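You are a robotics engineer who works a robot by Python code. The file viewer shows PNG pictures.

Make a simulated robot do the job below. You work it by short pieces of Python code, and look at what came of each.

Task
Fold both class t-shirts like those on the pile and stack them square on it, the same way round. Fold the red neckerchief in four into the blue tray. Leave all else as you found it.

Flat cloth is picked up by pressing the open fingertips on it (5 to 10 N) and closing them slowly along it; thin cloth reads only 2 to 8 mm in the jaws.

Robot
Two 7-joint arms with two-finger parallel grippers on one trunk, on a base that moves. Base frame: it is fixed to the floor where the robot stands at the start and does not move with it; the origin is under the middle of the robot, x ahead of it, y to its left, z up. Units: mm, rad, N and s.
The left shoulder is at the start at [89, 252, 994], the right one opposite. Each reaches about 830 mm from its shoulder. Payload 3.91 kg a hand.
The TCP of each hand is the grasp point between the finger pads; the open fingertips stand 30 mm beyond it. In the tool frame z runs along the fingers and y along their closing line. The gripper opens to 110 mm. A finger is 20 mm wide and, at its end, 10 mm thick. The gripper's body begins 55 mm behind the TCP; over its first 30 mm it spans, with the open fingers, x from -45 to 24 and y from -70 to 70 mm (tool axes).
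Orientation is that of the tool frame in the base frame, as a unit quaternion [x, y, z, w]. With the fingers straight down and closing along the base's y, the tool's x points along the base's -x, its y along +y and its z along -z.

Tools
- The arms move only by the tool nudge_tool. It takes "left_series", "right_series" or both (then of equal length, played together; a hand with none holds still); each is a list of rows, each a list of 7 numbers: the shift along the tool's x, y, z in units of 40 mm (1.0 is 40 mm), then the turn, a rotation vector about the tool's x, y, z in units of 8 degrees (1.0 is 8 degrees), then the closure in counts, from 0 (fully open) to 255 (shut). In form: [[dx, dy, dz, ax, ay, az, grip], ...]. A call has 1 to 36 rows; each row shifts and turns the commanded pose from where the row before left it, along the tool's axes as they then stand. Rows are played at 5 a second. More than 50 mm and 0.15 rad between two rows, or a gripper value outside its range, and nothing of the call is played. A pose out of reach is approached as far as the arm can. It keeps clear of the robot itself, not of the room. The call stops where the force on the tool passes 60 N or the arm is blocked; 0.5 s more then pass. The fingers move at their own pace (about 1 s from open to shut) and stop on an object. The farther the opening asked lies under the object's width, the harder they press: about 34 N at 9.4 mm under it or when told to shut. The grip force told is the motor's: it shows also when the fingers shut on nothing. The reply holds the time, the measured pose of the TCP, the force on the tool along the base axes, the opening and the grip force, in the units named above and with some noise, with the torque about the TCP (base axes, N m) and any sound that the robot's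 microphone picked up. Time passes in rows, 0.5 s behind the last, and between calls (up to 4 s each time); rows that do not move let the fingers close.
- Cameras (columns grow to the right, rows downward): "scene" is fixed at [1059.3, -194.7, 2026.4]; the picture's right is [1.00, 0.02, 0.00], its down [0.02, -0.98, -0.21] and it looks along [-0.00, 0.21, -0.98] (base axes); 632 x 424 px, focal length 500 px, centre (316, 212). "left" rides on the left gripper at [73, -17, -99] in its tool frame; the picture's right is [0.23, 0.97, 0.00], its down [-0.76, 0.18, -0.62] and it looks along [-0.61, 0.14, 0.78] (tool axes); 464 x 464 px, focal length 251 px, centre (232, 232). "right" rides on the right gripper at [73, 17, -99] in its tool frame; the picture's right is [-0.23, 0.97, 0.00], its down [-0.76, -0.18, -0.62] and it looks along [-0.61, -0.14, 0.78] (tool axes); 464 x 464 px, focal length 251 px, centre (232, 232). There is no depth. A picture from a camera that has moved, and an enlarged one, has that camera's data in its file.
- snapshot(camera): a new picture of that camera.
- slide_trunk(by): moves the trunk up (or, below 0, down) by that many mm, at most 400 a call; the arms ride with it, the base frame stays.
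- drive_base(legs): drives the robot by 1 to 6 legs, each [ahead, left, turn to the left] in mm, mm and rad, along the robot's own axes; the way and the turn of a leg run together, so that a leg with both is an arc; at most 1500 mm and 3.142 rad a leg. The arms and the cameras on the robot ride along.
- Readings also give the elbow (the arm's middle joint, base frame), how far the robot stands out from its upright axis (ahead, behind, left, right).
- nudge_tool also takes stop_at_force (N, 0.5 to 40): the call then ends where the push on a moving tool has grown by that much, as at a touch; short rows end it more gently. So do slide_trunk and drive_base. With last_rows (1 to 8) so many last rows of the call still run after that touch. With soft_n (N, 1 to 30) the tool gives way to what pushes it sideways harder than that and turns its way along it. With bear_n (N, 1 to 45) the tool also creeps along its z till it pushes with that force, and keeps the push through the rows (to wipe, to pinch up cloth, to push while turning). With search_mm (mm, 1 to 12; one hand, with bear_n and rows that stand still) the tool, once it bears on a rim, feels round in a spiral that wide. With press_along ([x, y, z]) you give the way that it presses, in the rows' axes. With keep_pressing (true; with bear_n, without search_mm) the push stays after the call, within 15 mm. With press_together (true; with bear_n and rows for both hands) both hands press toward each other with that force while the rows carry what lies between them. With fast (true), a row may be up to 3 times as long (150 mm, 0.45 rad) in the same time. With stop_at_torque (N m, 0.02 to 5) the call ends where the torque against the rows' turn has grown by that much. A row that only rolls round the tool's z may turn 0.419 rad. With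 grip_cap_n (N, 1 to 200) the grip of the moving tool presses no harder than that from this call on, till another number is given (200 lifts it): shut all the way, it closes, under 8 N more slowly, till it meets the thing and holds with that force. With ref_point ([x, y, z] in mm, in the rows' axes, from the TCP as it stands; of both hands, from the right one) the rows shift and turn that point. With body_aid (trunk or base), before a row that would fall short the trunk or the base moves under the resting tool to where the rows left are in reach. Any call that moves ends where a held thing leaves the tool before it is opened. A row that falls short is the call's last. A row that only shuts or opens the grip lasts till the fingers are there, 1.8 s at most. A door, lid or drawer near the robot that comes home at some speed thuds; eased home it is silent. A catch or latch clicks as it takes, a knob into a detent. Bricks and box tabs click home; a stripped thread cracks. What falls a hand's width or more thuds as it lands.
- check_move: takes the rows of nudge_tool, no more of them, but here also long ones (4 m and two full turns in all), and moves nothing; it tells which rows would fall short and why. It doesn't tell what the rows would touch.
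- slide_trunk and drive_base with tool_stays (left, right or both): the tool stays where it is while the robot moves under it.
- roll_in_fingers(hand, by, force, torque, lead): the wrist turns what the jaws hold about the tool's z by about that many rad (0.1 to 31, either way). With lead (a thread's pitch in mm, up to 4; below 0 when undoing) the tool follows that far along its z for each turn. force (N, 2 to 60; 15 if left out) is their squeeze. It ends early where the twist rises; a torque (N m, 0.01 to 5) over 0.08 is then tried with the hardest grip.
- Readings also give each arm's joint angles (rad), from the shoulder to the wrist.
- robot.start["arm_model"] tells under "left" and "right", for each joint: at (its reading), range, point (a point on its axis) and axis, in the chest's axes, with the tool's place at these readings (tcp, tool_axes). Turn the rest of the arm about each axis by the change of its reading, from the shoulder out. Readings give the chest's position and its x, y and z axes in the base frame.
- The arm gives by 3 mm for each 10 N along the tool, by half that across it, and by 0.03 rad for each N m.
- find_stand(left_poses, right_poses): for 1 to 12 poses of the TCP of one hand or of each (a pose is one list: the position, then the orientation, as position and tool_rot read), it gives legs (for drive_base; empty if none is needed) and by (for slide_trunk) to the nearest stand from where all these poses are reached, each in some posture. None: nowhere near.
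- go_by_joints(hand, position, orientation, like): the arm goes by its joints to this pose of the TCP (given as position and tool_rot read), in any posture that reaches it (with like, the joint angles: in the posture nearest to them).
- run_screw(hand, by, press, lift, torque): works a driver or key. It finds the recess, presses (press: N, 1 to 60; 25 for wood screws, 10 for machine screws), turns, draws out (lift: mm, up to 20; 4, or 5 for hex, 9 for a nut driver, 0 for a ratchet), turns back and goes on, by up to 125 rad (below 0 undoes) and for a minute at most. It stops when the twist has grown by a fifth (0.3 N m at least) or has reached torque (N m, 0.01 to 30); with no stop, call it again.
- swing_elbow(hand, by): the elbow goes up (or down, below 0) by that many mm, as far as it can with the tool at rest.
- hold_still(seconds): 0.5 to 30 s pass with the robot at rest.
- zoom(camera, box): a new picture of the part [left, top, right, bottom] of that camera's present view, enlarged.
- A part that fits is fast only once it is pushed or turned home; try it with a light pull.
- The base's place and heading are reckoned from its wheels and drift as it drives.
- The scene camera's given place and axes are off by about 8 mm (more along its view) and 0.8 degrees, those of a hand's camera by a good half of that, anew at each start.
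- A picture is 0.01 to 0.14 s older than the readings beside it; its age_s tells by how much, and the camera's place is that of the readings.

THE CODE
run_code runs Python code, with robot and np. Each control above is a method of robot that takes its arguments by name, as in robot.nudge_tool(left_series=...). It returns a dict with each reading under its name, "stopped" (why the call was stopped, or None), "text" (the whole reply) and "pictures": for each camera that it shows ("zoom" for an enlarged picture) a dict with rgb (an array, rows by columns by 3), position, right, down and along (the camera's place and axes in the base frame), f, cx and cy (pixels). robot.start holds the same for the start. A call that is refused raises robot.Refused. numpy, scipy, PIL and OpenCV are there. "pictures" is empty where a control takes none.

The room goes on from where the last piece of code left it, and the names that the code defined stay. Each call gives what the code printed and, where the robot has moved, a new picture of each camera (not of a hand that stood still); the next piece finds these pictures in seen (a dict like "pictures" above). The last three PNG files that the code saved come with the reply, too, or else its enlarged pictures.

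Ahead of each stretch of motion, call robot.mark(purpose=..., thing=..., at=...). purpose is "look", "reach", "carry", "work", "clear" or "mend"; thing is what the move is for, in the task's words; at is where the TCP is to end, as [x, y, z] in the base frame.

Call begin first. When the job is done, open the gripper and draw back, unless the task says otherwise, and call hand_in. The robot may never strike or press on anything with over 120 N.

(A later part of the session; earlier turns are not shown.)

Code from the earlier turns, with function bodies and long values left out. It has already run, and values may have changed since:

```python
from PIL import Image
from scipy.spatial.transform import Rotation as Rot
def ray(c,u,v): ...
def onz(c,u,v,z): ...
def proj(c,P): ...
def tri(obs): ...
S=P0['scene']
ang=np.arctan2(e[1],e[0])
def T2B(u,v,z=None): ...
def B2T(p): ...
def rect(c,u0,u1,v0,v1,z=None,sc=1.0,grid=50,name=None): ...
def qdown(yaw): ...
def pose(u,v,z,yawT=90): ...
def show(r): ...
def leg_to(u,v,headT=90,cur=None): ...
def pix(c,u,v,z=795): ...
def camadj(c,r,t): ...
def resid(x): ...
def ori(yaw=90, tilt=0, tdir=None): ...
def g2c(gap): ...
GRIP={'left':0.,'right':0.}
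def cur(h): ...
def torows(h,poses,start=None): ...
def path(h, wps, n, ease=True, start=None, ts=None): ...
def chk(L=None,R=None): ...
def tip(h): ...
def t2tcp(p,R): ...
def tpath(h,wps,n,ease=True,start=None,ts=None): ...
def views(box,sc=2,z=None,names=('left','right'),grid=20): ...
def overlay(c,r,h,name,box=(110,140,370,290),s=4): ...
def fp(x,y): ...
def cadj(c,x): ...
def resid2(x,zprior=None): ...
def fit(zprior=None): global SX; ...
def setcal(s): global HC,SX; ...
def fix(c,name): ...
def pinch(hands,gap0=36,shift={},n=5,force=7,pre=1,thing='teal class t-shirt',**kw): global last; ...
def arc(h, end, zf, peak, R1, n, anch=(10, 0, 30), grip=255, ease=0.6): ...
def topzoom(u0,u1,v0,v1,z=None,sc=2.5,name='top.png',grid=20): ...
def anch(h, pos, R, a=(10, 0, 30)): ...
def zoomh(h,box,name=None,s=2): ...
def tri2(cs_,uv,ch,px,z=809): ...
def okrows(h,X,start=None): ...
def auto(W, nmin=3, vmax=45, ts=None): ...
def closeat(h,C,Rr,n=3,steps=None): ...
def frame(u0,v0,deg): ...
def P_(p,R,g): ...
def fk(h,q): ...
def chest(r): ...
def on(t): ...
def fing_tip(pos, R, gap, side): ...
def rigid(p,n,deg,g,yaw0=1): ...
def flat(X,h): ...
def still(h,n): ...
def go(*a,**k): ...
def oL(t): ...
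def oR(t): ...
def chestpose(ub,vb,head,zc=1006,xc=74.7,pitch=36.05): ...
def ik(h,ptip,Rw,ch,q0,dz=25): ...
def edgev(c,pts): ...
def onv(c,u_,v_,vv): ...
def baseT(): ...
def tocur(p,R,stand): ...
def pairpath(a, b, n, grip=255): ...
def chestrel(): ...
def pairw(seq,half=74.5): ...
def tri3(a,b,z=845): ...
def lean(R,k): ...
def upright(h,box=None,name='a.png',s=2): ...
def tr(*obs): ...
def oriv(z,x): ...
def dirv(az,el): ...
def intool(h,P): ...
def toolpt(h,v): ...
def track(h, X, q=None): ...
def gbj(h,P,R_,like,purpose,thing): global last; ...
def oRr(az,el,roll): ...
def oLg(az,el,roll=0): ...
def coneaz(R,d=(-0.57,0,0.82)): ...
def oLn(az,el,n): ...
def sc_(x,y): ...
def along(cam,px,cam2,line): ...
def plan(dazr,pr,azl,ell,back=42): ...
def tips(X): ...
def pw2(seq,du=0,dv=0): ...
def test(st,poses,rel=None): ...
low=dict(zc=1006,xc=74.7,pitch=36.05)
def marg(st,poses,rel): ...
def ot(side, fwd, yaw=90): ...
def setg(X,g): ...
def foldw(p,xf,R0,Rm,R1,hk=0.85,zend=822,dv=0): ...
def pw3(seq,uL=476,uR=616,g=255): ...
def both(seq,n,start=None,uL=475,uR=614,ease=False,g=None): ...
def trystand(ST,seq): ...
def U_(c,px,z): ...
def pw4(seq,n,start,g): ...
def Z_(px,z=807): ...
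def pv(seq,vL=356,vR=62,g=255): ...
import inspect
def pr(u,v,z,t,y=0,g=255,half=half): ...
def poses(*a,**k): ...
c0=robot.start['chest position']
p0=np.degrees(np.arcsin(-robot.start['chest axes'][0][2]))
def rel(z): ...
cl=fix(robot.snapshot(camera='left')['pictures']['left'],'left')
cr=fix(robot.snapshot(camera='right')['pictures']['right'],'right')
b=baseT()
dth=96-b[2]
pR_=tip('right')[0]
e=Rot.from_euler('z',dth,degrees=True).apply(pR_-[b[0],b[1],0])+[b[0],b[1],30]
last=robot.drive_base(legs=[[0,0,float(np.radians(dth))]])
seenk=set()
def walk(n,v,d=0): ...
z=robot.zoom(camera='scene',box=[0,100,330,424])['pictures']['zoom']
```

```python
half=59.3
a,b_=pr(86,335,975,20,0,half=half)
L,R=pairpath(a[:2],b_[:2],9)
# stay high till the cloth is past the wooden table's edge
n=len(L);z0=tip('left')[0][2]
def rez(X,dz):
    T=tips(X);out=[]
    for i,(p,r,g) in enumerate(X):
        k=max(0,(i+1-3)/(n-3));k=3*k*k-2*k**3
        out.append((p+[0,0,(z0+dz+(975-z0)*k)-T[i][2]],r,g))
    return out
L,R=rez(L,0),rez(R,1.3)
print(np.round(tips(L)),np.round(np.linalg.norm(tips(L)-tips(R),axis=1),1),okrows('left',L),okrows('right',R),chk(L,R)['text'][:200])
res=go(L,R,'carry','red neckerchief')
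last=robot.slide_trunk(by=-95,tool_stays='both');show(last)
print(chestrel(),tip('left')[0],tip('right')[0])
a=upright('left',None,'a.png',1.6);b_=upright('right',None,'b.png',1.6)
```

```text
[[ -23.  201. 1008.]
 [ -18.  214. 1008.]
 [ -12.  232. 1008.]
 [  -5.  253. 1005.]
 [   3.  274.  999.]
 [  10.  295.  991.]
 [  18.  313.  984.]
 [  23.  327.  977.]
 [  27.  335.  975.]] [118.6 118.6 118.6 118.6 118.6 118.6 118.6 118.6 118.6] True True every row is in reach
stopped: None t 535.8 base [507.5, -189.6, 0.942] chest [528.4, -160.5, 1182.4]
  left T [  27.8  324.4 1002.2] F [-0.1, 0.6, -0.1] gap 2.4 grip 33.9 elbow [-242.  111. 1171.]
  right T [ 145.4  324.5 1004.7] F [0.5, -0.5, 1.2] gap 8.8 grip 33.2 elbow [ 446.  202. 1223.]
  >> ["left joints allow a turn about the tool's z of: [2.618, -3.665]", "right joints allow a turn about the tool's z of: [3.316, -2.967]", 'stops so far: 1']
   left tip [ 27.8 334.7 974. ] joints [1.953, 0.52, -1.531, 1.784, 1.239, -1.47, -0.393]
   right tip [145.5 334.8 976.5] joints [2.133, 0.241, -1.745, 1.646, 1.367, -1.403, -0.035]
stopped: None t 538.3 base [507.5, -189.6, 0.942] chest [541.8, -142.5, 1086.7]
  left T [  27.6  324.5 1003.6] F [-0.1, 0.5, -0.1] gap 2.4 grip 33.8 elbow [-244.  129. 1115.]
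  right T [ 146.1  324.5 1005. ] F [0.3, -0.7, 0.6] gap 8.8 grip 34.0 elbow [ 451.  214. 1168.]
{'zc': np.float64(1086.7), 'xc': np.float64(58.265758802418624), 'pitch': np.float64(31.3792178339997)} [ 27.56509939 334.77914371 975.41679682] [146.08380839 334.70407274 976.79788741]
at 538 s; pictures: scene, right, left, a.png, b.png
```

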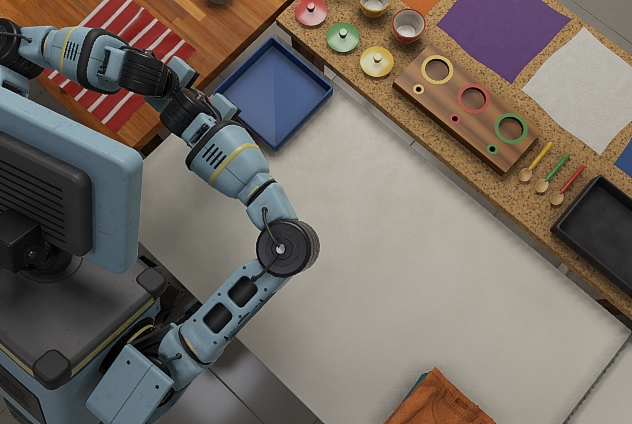

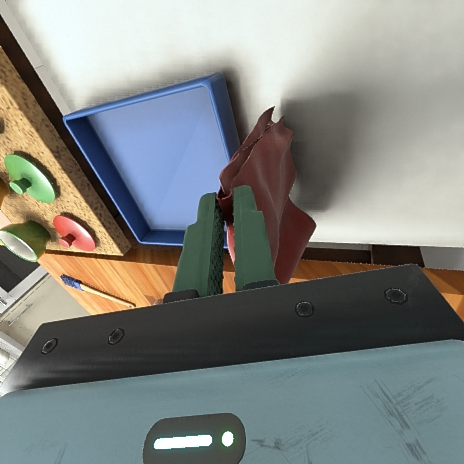

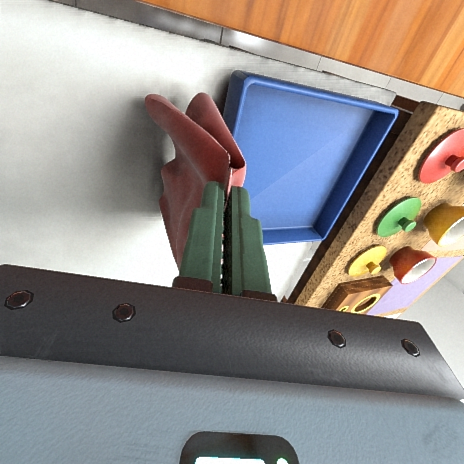

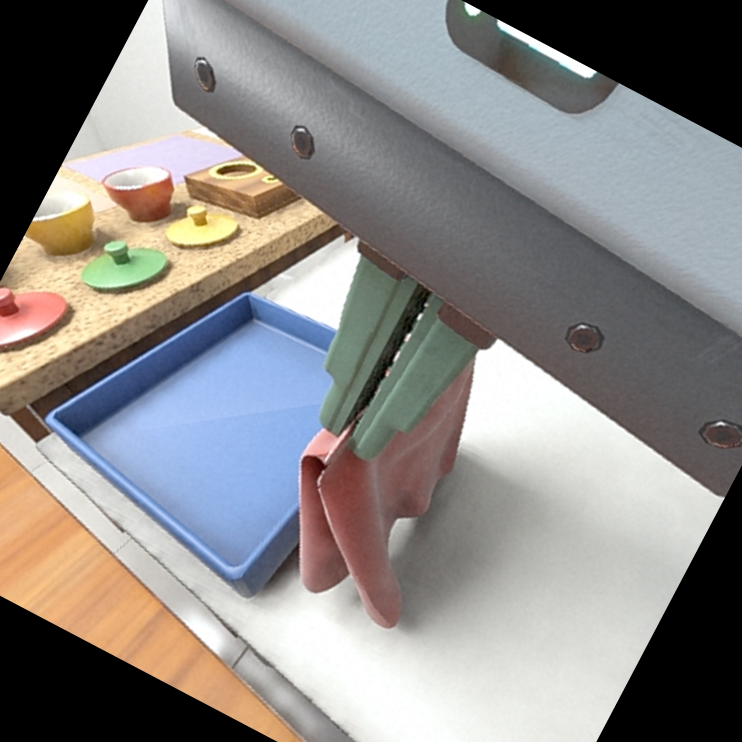

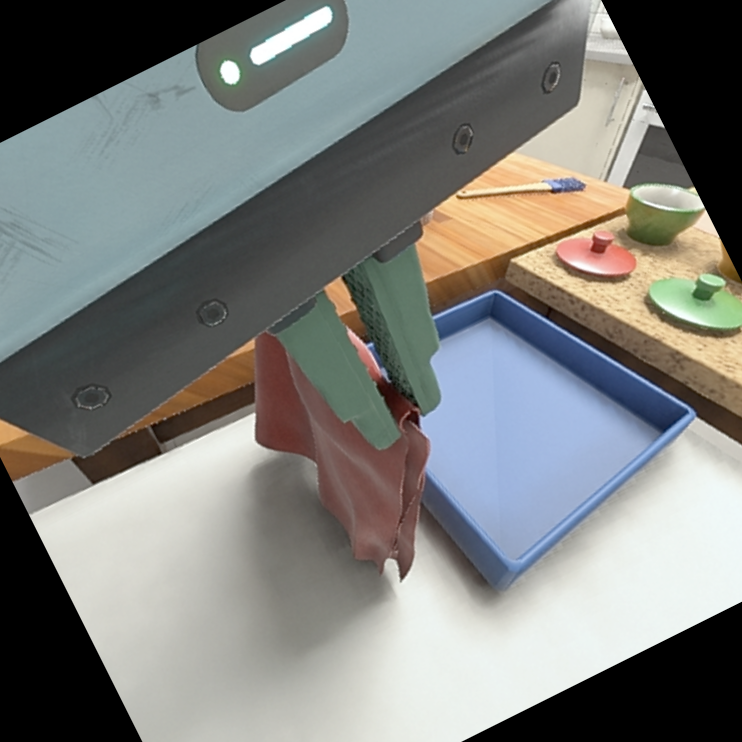

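```python
print('far left',tr((a,50,417),(b_,494,293)))
print('far right',tr((a,247,294),(b_,693,414)))
cl=fix(robot.snapshot(camera='left')['pictures']['left'],'left');cr=fix(robot.snapshot(camera='right')['pictures']['right'],'right')
print('cloth near-left corner',tr((a,389,627),(b_,257,443)))
for z in (820,830): print(z,U_(a,(389,627),z),U_(a,(315,592),z),U_(b_,(402,582),z),U_(b_,(382,574),z),U_(b_,(358,559),z))
rect(cl,-60,240,280,640,z=845,sc=2.5,grid=20,name='a.png');rect(cr,-60,240,280,640,z=845,sc=2.5,grid=20,name='b.png')
```

```text
far left (array([-19.6, 599.6, 847.3]), [0.8, 0.8])
far right (array([193.7, 607.9, 843.6]), [1.5, 1.5])
cloth near-left corner (array([ 13.7, 304. , 827.8]), [2.3, 2.3])
820 [ 15.6 307.2 820. ] [  5.7 355.1 820. ] [160.5 338.5 820. ] [149.6 330.6 820. ] [133.1 322.7 820. ]
830 [ 13.3 306.1 830. ] [  3.7 352.3 830. ] [163. 336. 830.] [152.4 328.4 830. ] [136.6 320.8 830. ]
at 538 s; pictures: a.png, b.png
```

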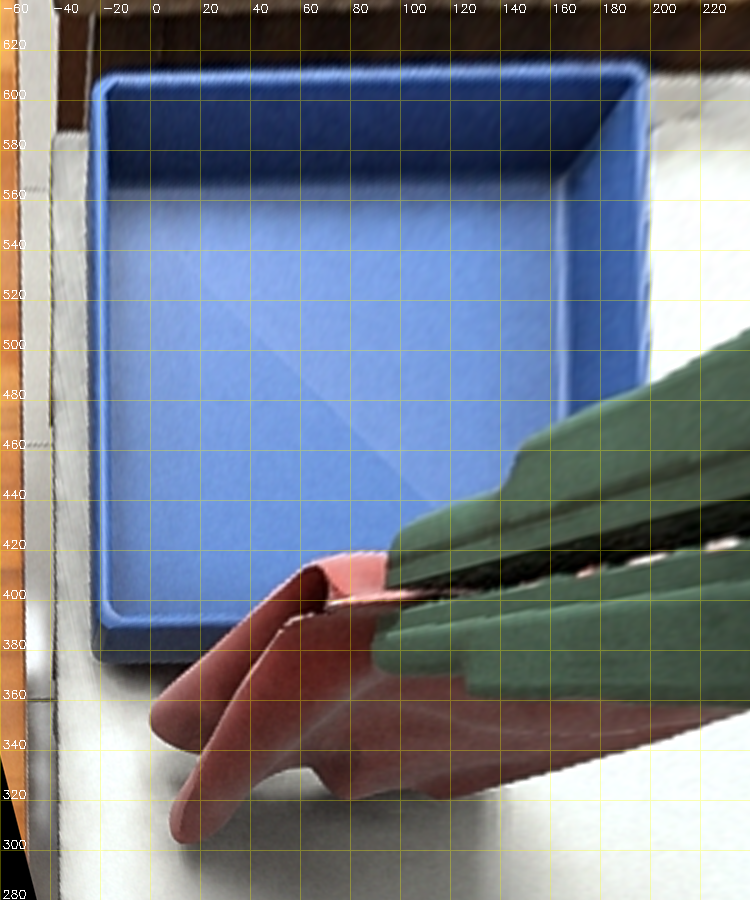

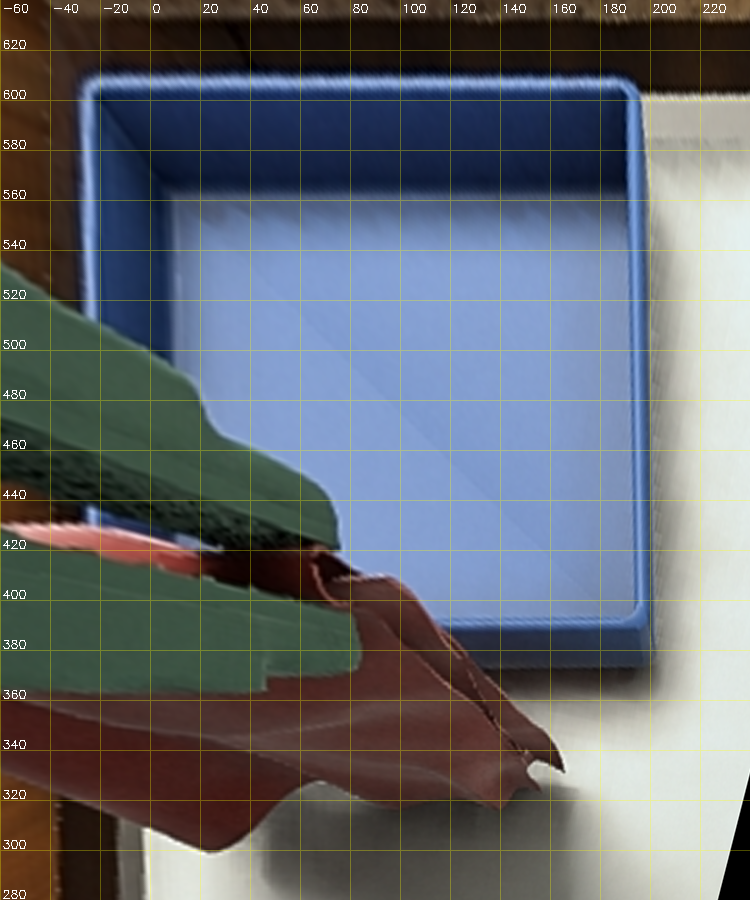

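```python
seq=[(88,400,968,21),(89,460,951,24),(90,508,923,28),(90,533,893,30),(90,549,857,31),(90,560,826,32)]
W=pairw([(u,v,z,t,0) for u,v,z,t in seq],half=59.3)
L=tpath('left',W['left'],18);R=tpath('right',W['right'],18)
print(np.round(tips(L)),okrows('left',L),okrows('right',R));ck=chk(L,R)['text'];print(ck[:400])
print(test(baseT(),poses(90,560,826,32,half=59.3)),test(baseT(),poses(90,572,826,32,half=59.3)))
assert 'every row is in reach' in ck
res=go(L,R,'carry','red neckerchief')
a=upright('left',None,'a.png',1.8);b_=upright('right',None,'b.png',1.8)
```

```text
[[ 28. 344. 975.]
 [ 28. 356. 974.]
 [ 28. 370. 972.]
 [ 28. 386. 970.]
 [ 29. 403. 967.]
 [ 29. 421. 964.]
 [ 29. 440. 958.]
 [ 30. 459. 951.]
 [ 30. 478. 943.]
 [ 31. 496. 932.]
 [ 31. 511. 920.]
 [ 31. 524. 906.]
 [ 31. 535. 890.]
 [ 31. 542. 874.]
 [ 31. 548. 859.]
 [ 31. 553. 846.]
 [ 31. 557. 835.]
 [ 31. 560. 826.]] True True
every row is in reach
['l612 j2=0.10 j6=-0.92', 'r619 j2=-0.03 j6=-1.02'] ['l624 j2=0.03 j6=-0.89', 'r629 j2=-0.10 j6=-0.97']
stopped: None t 542.4 base [507.6, -189.6, 0.942] chest [541.7, -142.5, 1086.0]
  left T [ 31.7 543.7 849.9] F [0.1, 1.0, 0.0] gap 2.4 grip 33.9 elbow [-115.  172. 1030.]
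  right T [150.3 543.7 851.3] F [0.1, -0.4, 0.9] gap 8.8 grip 33.6 elbow [ 359.  220. 1053.]
  >> ["left joints allow a turn about the tool's z of: [2.094, -4.363]", "right joints allow a turn about the tool's z of: [3.665, -2.443]", 'stops so far: 1']
   left tip [ 31.9 559.5 824.4] joints [1.972, 0.108, -1.473, 0.799, 1.073, -1.073, -0.895]
   right tip [150.4 559.7 825.9] joints [2.066, -0.014, -1.723, 0.74, 1.176, -1.091, -0.564]
at 542 s; pictures: scene, right, left, a.png, b.png
```

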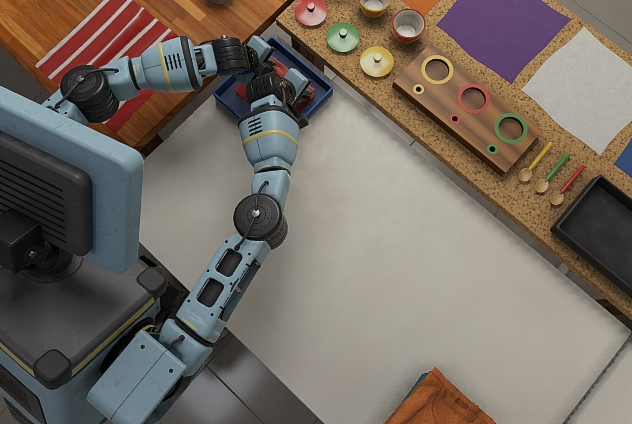

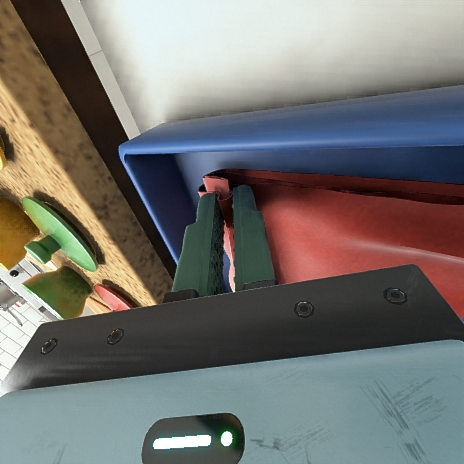

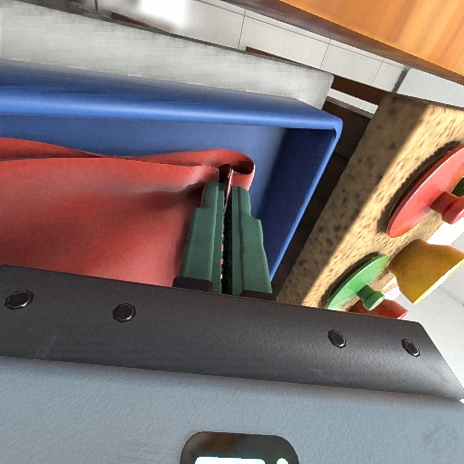

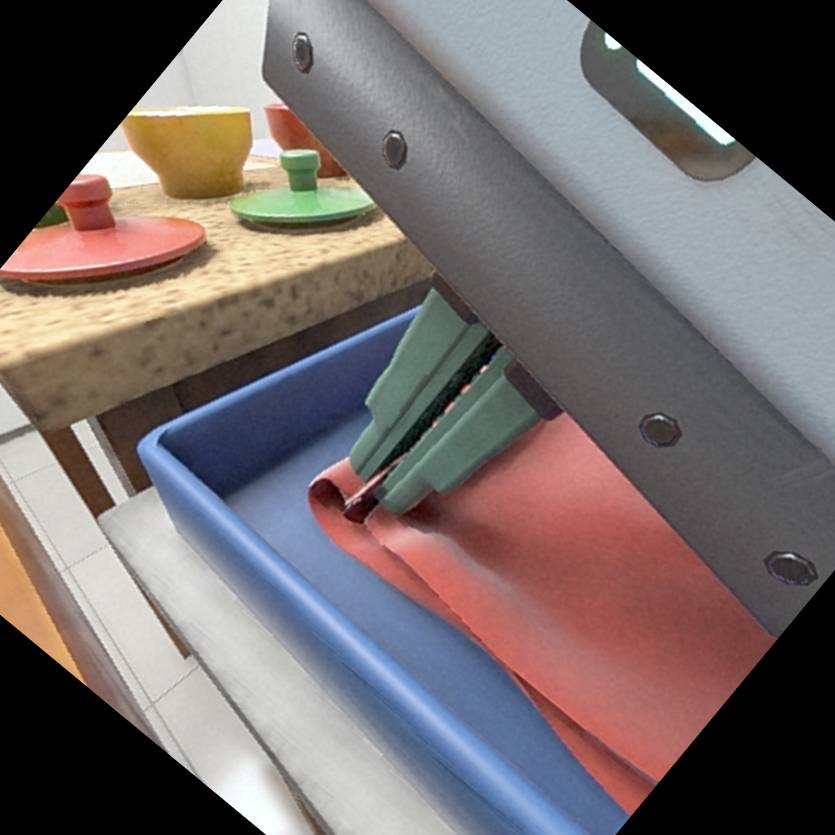

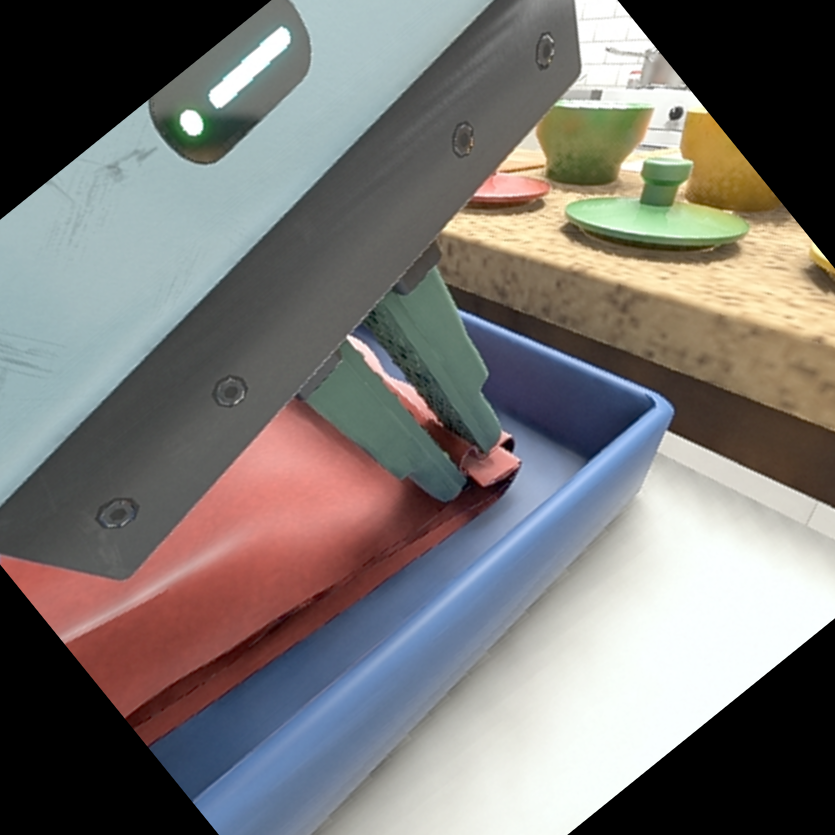

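```python
c=topzoom(-60,260,340,660,z=812,sc=3,name='tray.png')
views((-40,220,380,640),sc=3,z=814)
```

```text
at 542 s; pictures: tray.png, left_r.png, right_r.png
```

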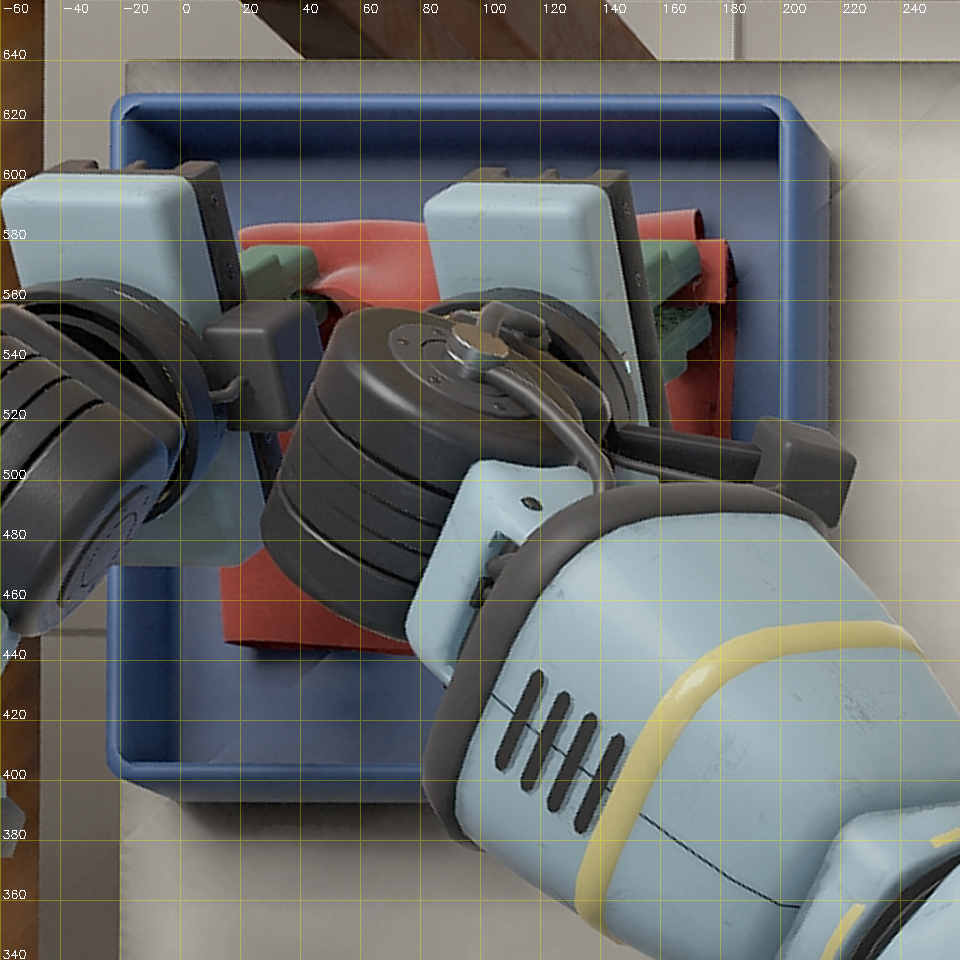

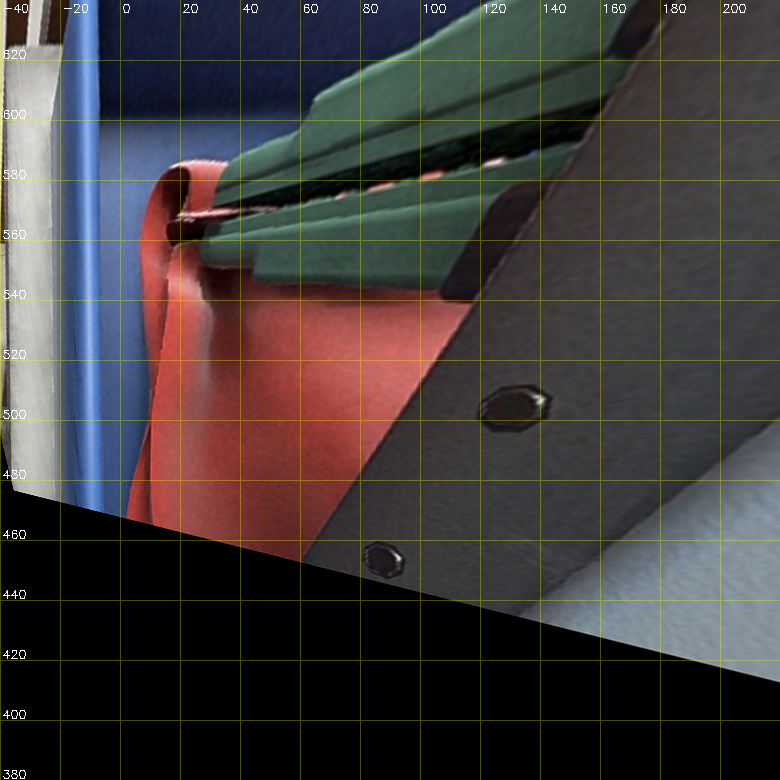

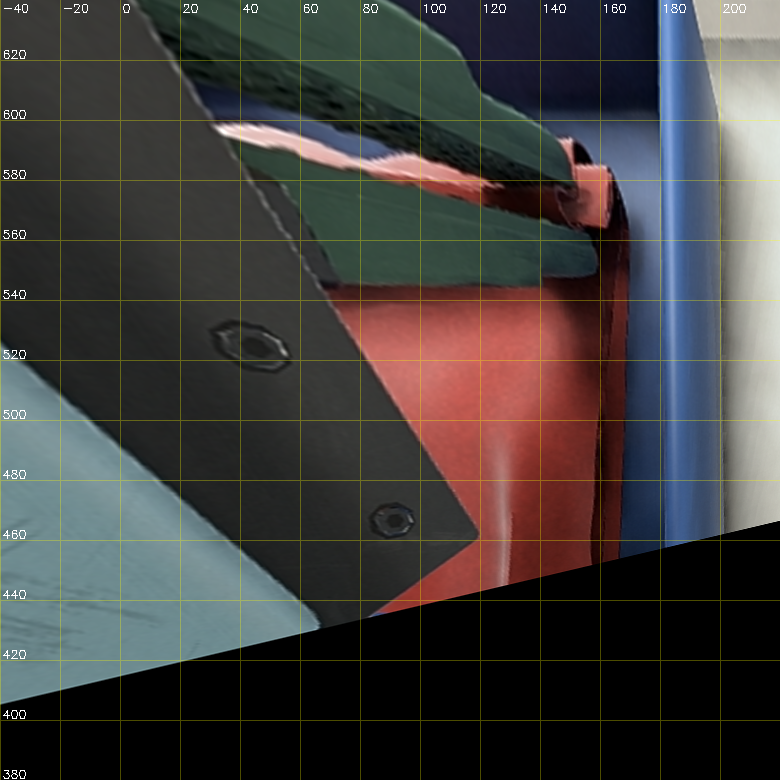

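```python
cs=fix(S,'scene');p=proj(cs,T2B(45,455,815));print(p)
z=robot.zoom(camera='scene',box=[float(p[0]-24),float(p[1]-18),float(p[0]+30),float(p[1]+18)])['pictures']['zoom']
im=(255*np.clip(z['rgb']/255.*1.6,0,1)**0.7).astype('u1')
Image.fromarray(im).resize((1264,848),Image.LANCZOS).save('sc.png')
zl=zoomh('left',(0,100,270,300),'a.png',2);zr=zoomh('right',(190,130,464,340),'b.png',2)
```

```text
[244.75632708  94.58567618]
at 542 s; pictures: sc.png, a.png, b.png
```

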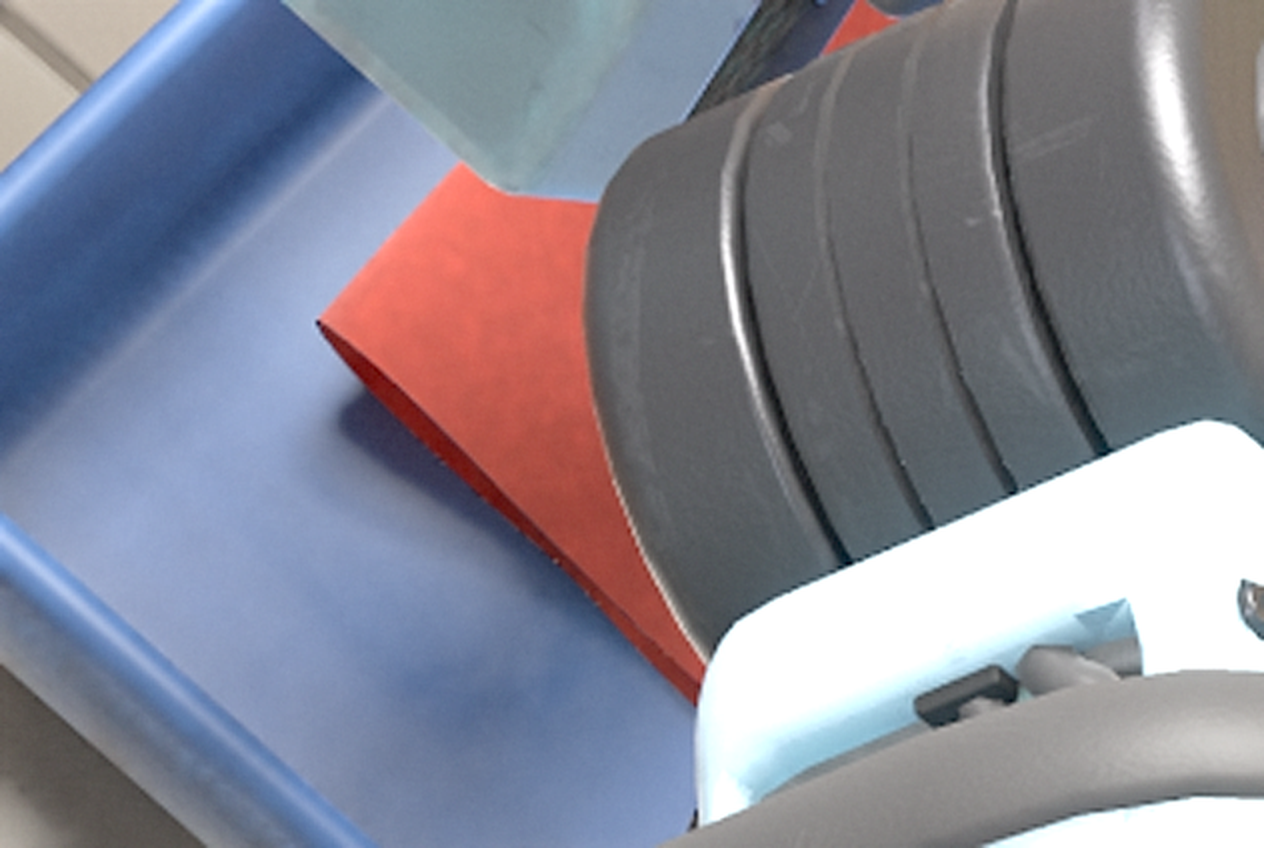

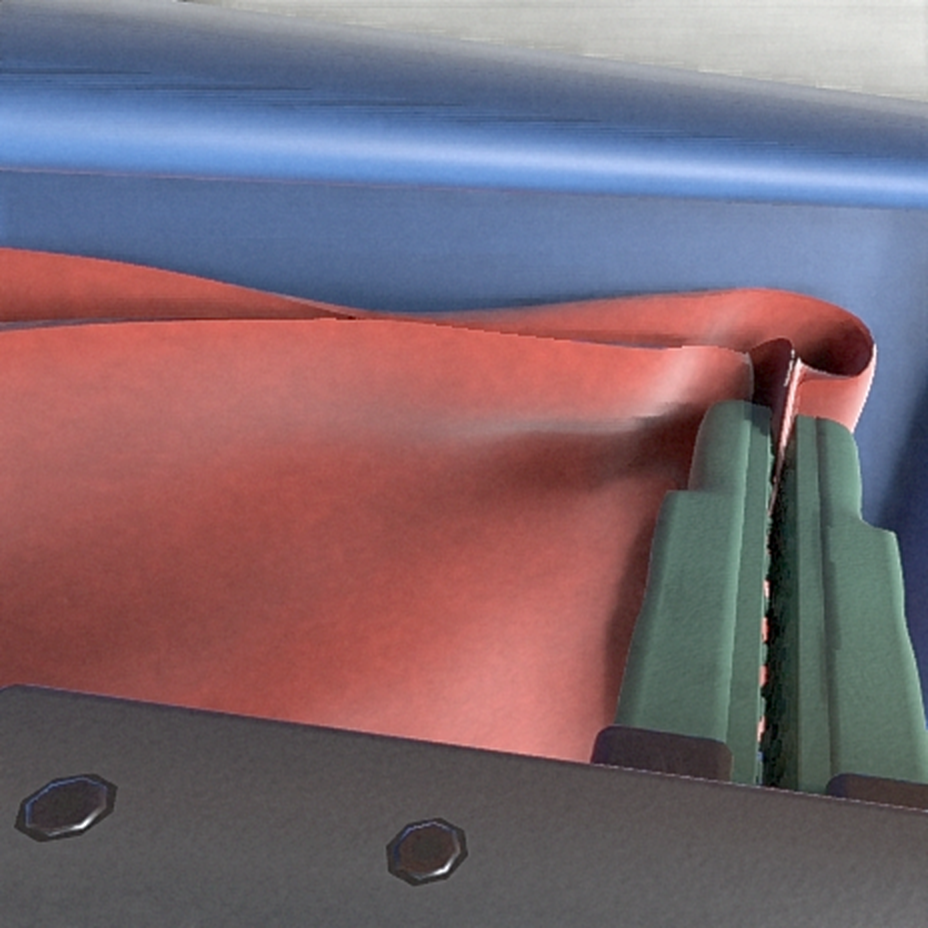

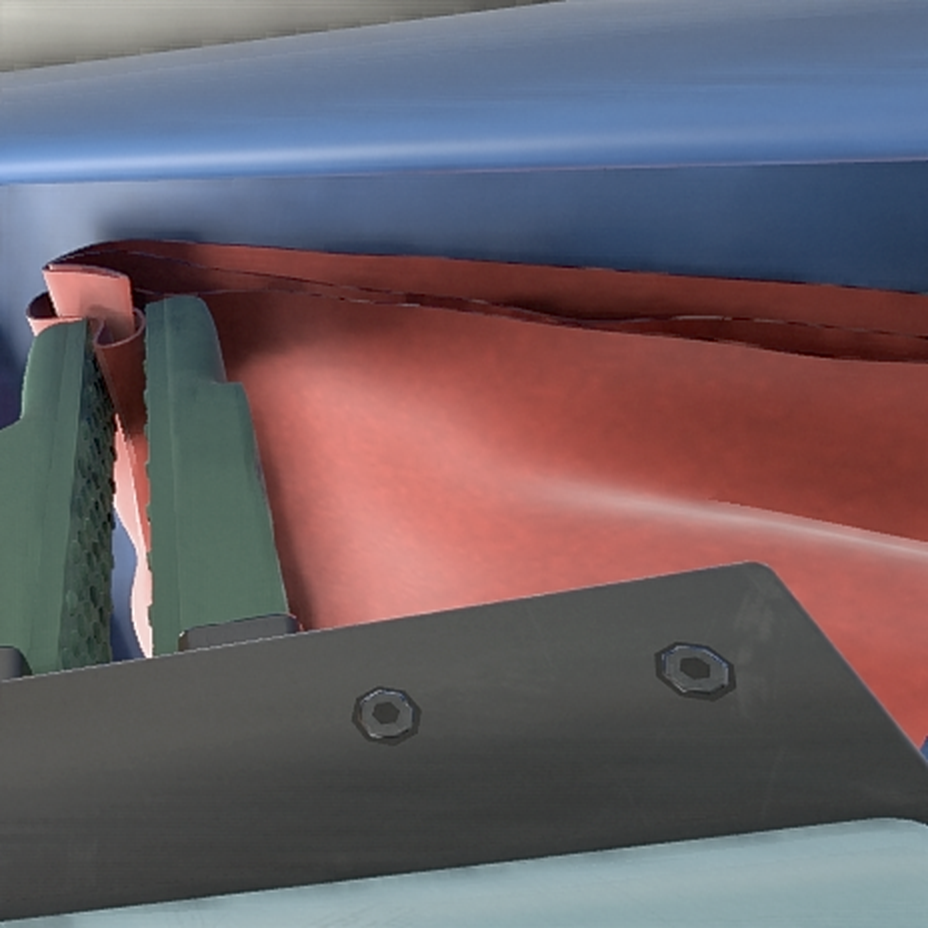

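```python
g=g2c(26)
pl,pR=tip('left')[0],tip('right')[0]
l=((pl[0],pl[1]+1,pl[2]+5),oL(32),g);r=((pR[0],pR[1]+1,pR[2]+3.5),oR(32),g)
L=tpath('left',[l],4,ease=False);R=tpath('right',[r],4,ease=False)
gs=[g2c(x) for x in (13,18,22,26)]
L=[(p,r_,x) for (p,r_,_),x in zip(L,gs)];R=[(p,r_,x) for (p,r_,_),x in zip(R,gs)]
res=go(L,R,'clear','red neckerchief')
a=upright('left',(90,60,370,340),'a.png',1.8);b_=upright('right',(90,60,370,340),'b.png',1.8)
```

```text
stopped: None t 543.8 base [507.5, -189.6, 0.942] chest [541.6, -142.4, 1086.0]
  left T [ 31.3 545.3 855.8] F [0.2, 1.2, -0.2] gap 25.5 grip 0.0 elbow [-113.  173. 1032.]
  right T [149.9 545.4 855.5] F [-0.2, -0.6, 0.5] gap 25.9 grip 0.0 elbow [ 357.  220. 1055.]
  >> ["left joints allow a turn about the tool's z of: [2.094, -4.363]", "right joints allow a turn about the tool's z of: [3.665, -2.443]", 'stops so far: 1']
   left tip [ 31.3 561.3 830.4] joints [1.981, 0.103, -1.471, 0.792, 1.07, -1.08, -0.892]
   right tip [150.  561.3 830.1] joints [2.07, -0.019, -1.716, 0.728, 1.182, -1.094, -0.583]
at 544 s; pictures: scene, right, left, a.png, b.png
```

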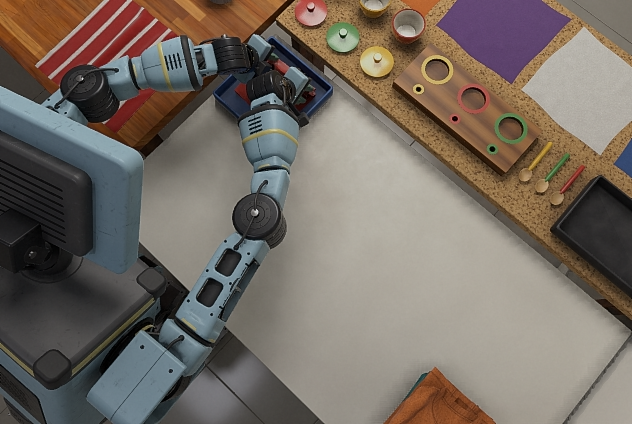

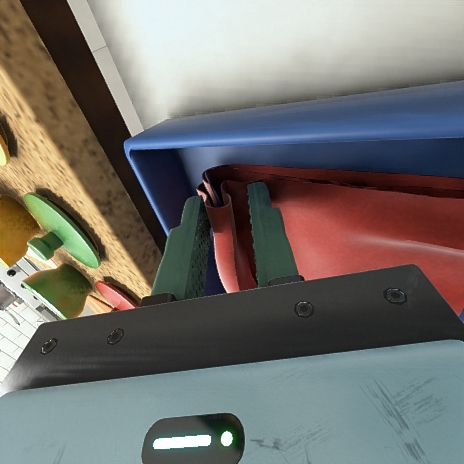

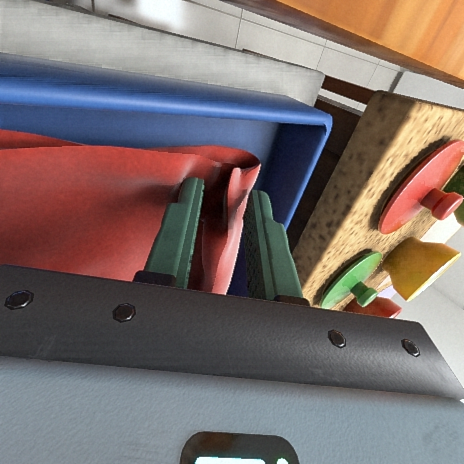

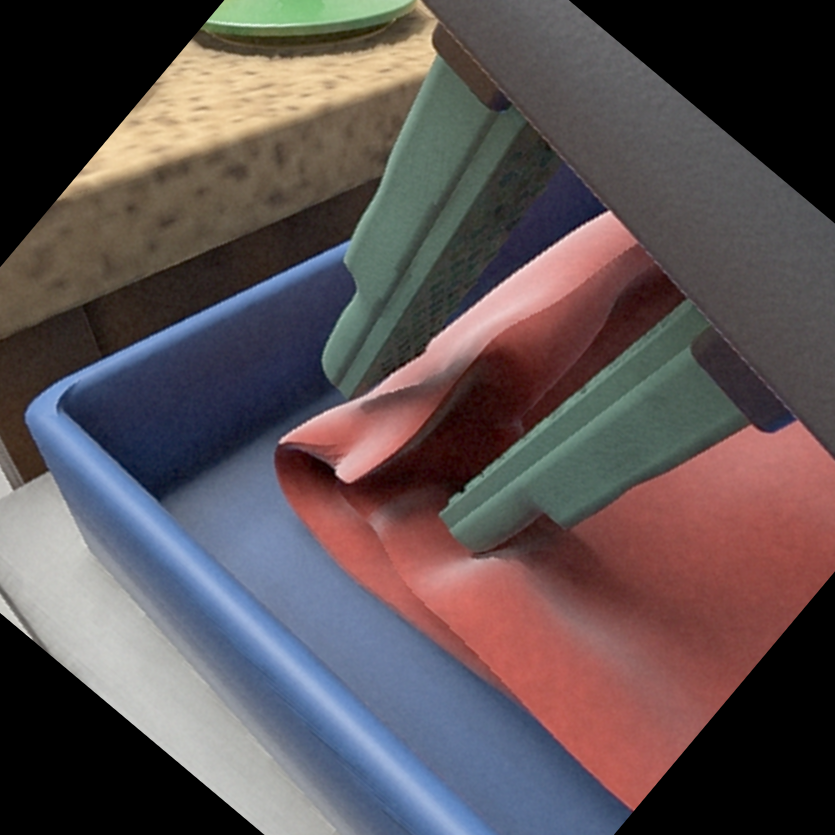

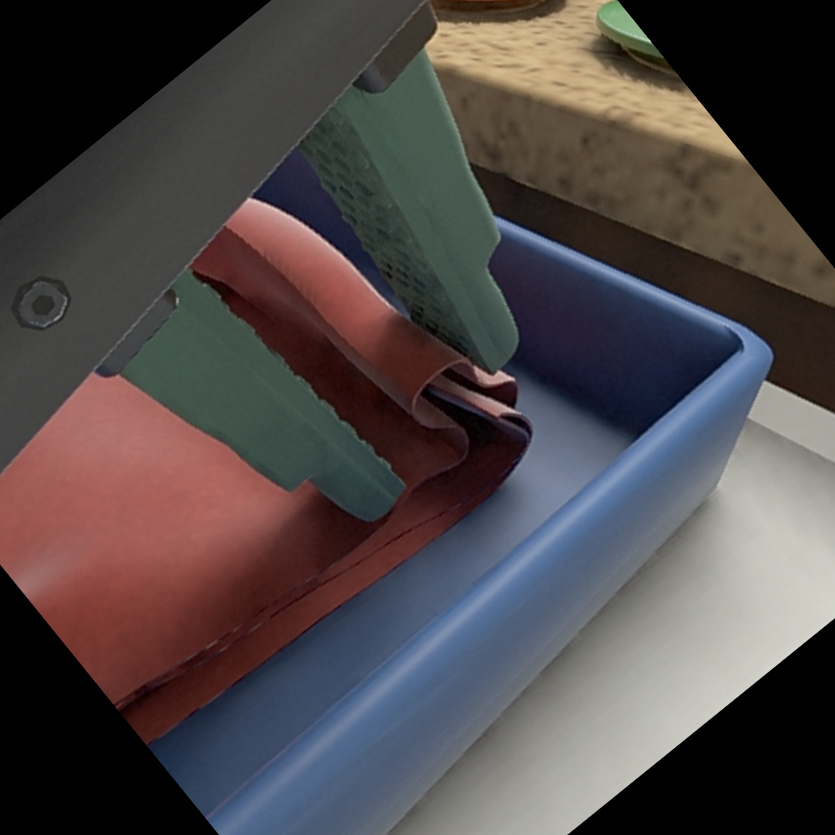

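```python
pl,pR=tip('left')[0],tip('right')[0];g=GRIP['left']
def mk(p,o,dz,steps): return [P_(p+[0,dv,z*dz],o,g) for dv,z in steps]
st=[(0,.55),(-1,1),(-6,1),(-13,1),(-20,1),(-25,1),(-27,1)]
L=mk(pl,oL(32),-6.5,st);R=mk(pR,oR(32),-5.2,st)
res=go(L,R,'carry','red neckerchief')
c=topzoom(-60,260,340,660,z=812,sc=3,name='tray.png')
a=upright('left',(60,40,400,380),'a.png',1.8);b_=upright('right',(60,40,400,380),'b.png',1.8)
```

```text
stopped: None t 545.4 base [507.5, -189.6, 0.942] chest [541.6, -142.6, 1085.9]
  left T [ 31.5 518.8 848.7] F [0.3, 1.3, -0.5] gap 25.5 grip 0.1 elbow [-146.  167. 1031.]
  right T [150.4 518.7 851.5] F [0.6, 0.3, 3.6] gap 25.6 grip 0.0 elbow [ 386.  225. 1064.]
  >> ["left joints allow a turn about the tool's z of: [2.269, -4.363]", "right joints allow a turn about the tool's z of: [4.014, -2.618]", 'stops so far: 1']
   left tip [ 31.4 534.8 823.3] joints [1.983, 0.204, -1.531, 1.018, 1.047, -1.105, -0.747]
   right tip [150.5 534.6 826.1] joints [2.103, 0.066, -1.78, 0.956, 1.164, -1.115, -0.422]
at 545 s; pictures: scene, right, left, tray.png, a.png, b.png
```

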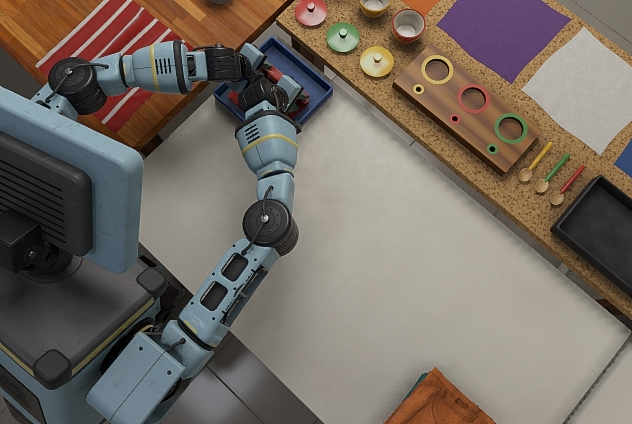

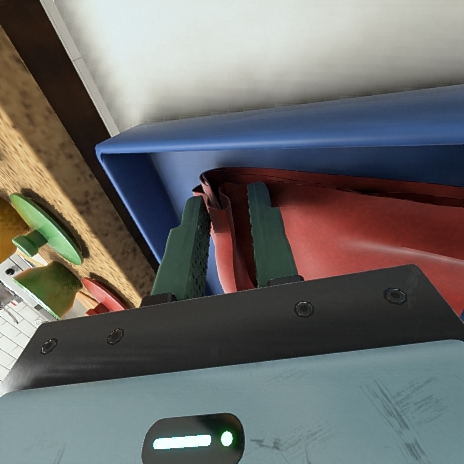

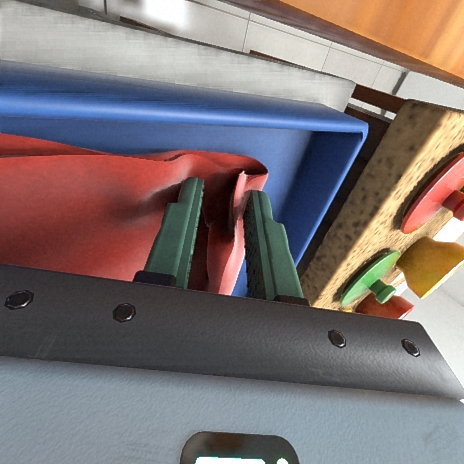

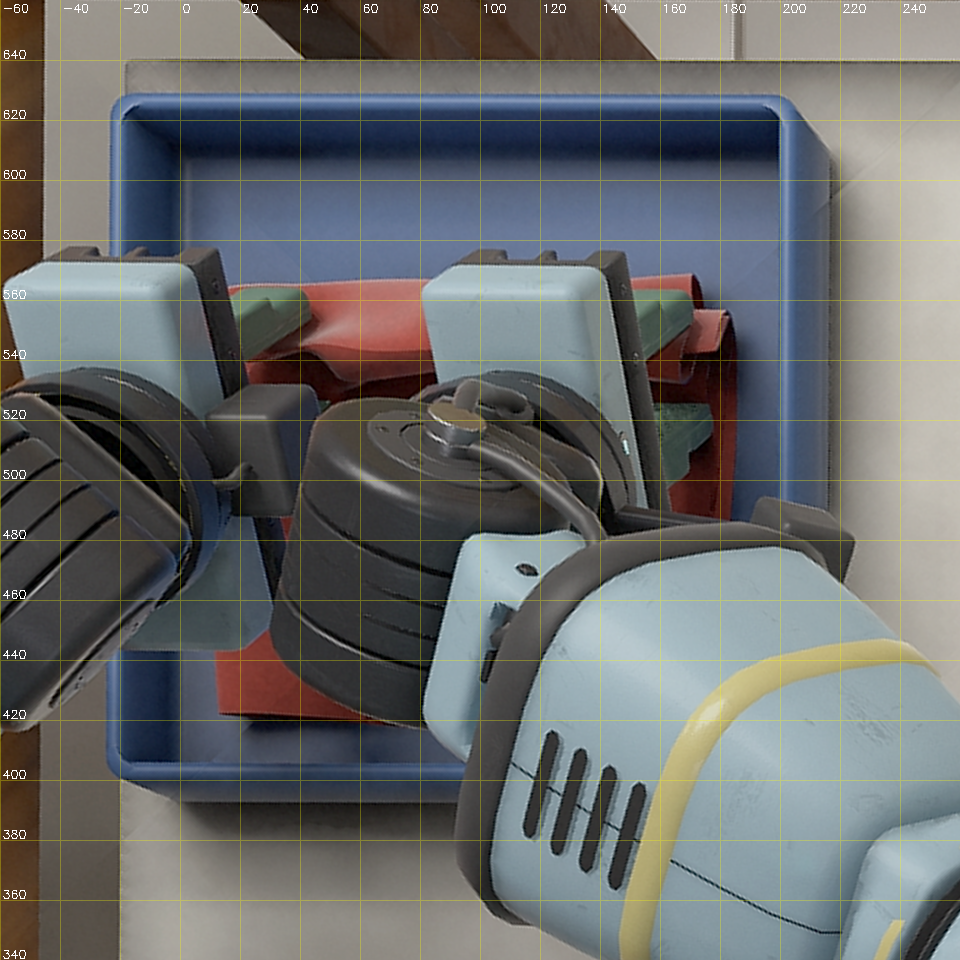

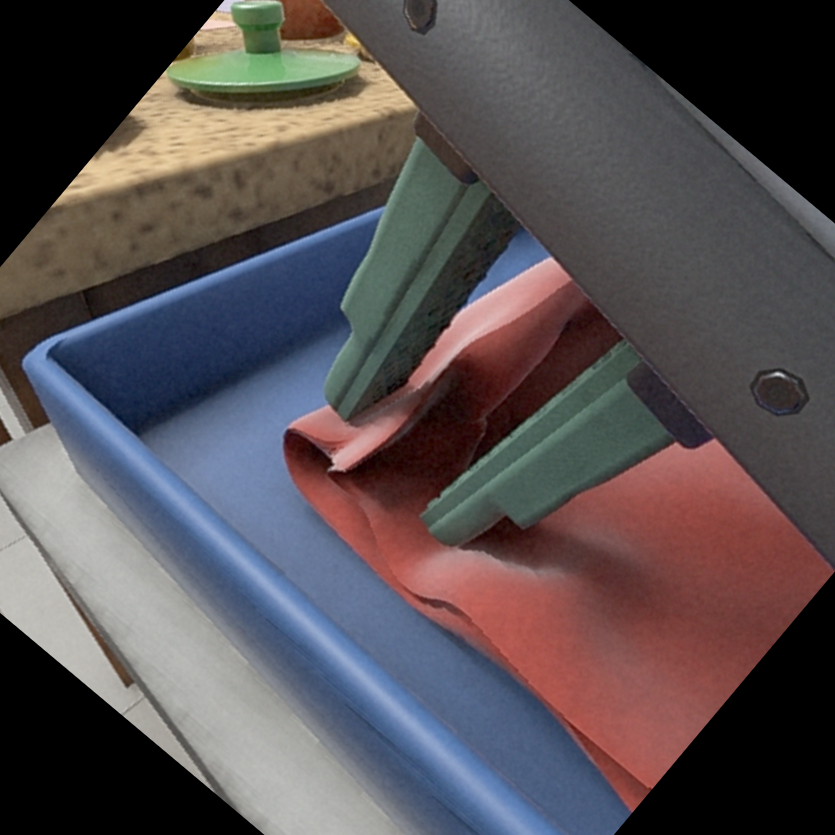

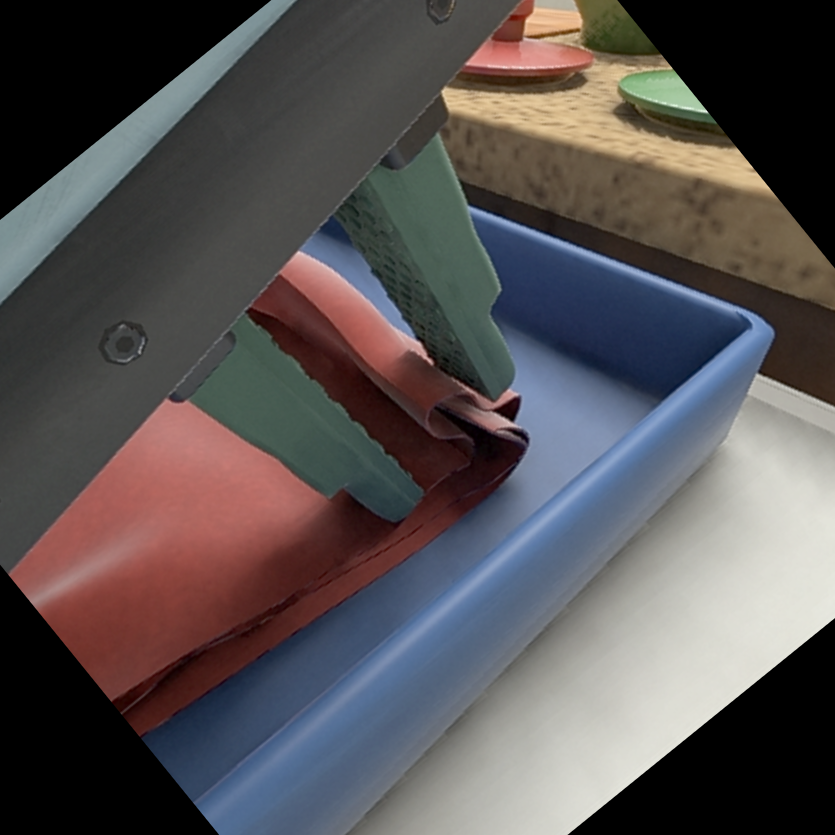

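```python
def onu(c,px,u):
    d=np.array(c['along'])+np.array(c['right'])*(px[0]-c['cx'])/c['f']+np.array(c['down'])*(px[1]-c['cy'])/c['f']
    o=B2T(c['position']);d=B2T(np.array(c['position'])+d)-o
    return np.round(o+d*(u-o[0])/d[0],1)
print('left: front',onu(a,(285,445),9),'apex',onu(a,(335,468),12),'under',onu(a,(340,520),8),'near pad edge',onu(a,(420,518),23),'near low',onu(a,(455,546),23),'far pad edge',onu(a,(345,420),23))
print('right: top loop',onu(b_,(428,420),159),'inner apex',onu(b_,(470,438),168),'front',onu(b_,(530,440),169),'outer front',onu(b_,(520,400),158),'inner bend',onu(b_,(470,458),159),'near pad edge',onu(b_,(424,492),159),'near low',onu(b_,(398,522),159),'far pad',onu(b_,(492,400),159))
print('middle flap edge',tr((a,(588),292),(b_,250,308)))
zl=upright('left',(170,120,310,280),'a.png',2);zr=upright('right',(160,120,300,280),'b.png',2)
```

```text
left: front [  9.  551.4 829.3] apex [ 12.  537.5 829.1] under [  8.  532.5 819.6] near pad edge [ 23.  523.1 814.7] near low [ 23.  512.4 813.8] far pad edge [ 23.  547.  830.3]
right: top loop [159.  526.5 835.8] inner apex [168.  530.8 833.9] front [169.  554.3 820. ] outer front [158.  564.  821.5] inner bend [159.  543.5 813.4] near pad edge [159.  526.6 812.6] near low [159.  517.9 808.2] far pad [159.  549.8 829.5]
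middle flap edge (array([ 93.3, 523.9, 841.1]), [3.5, 3.5])
at 545 s; pictures: a.png, b.png
```

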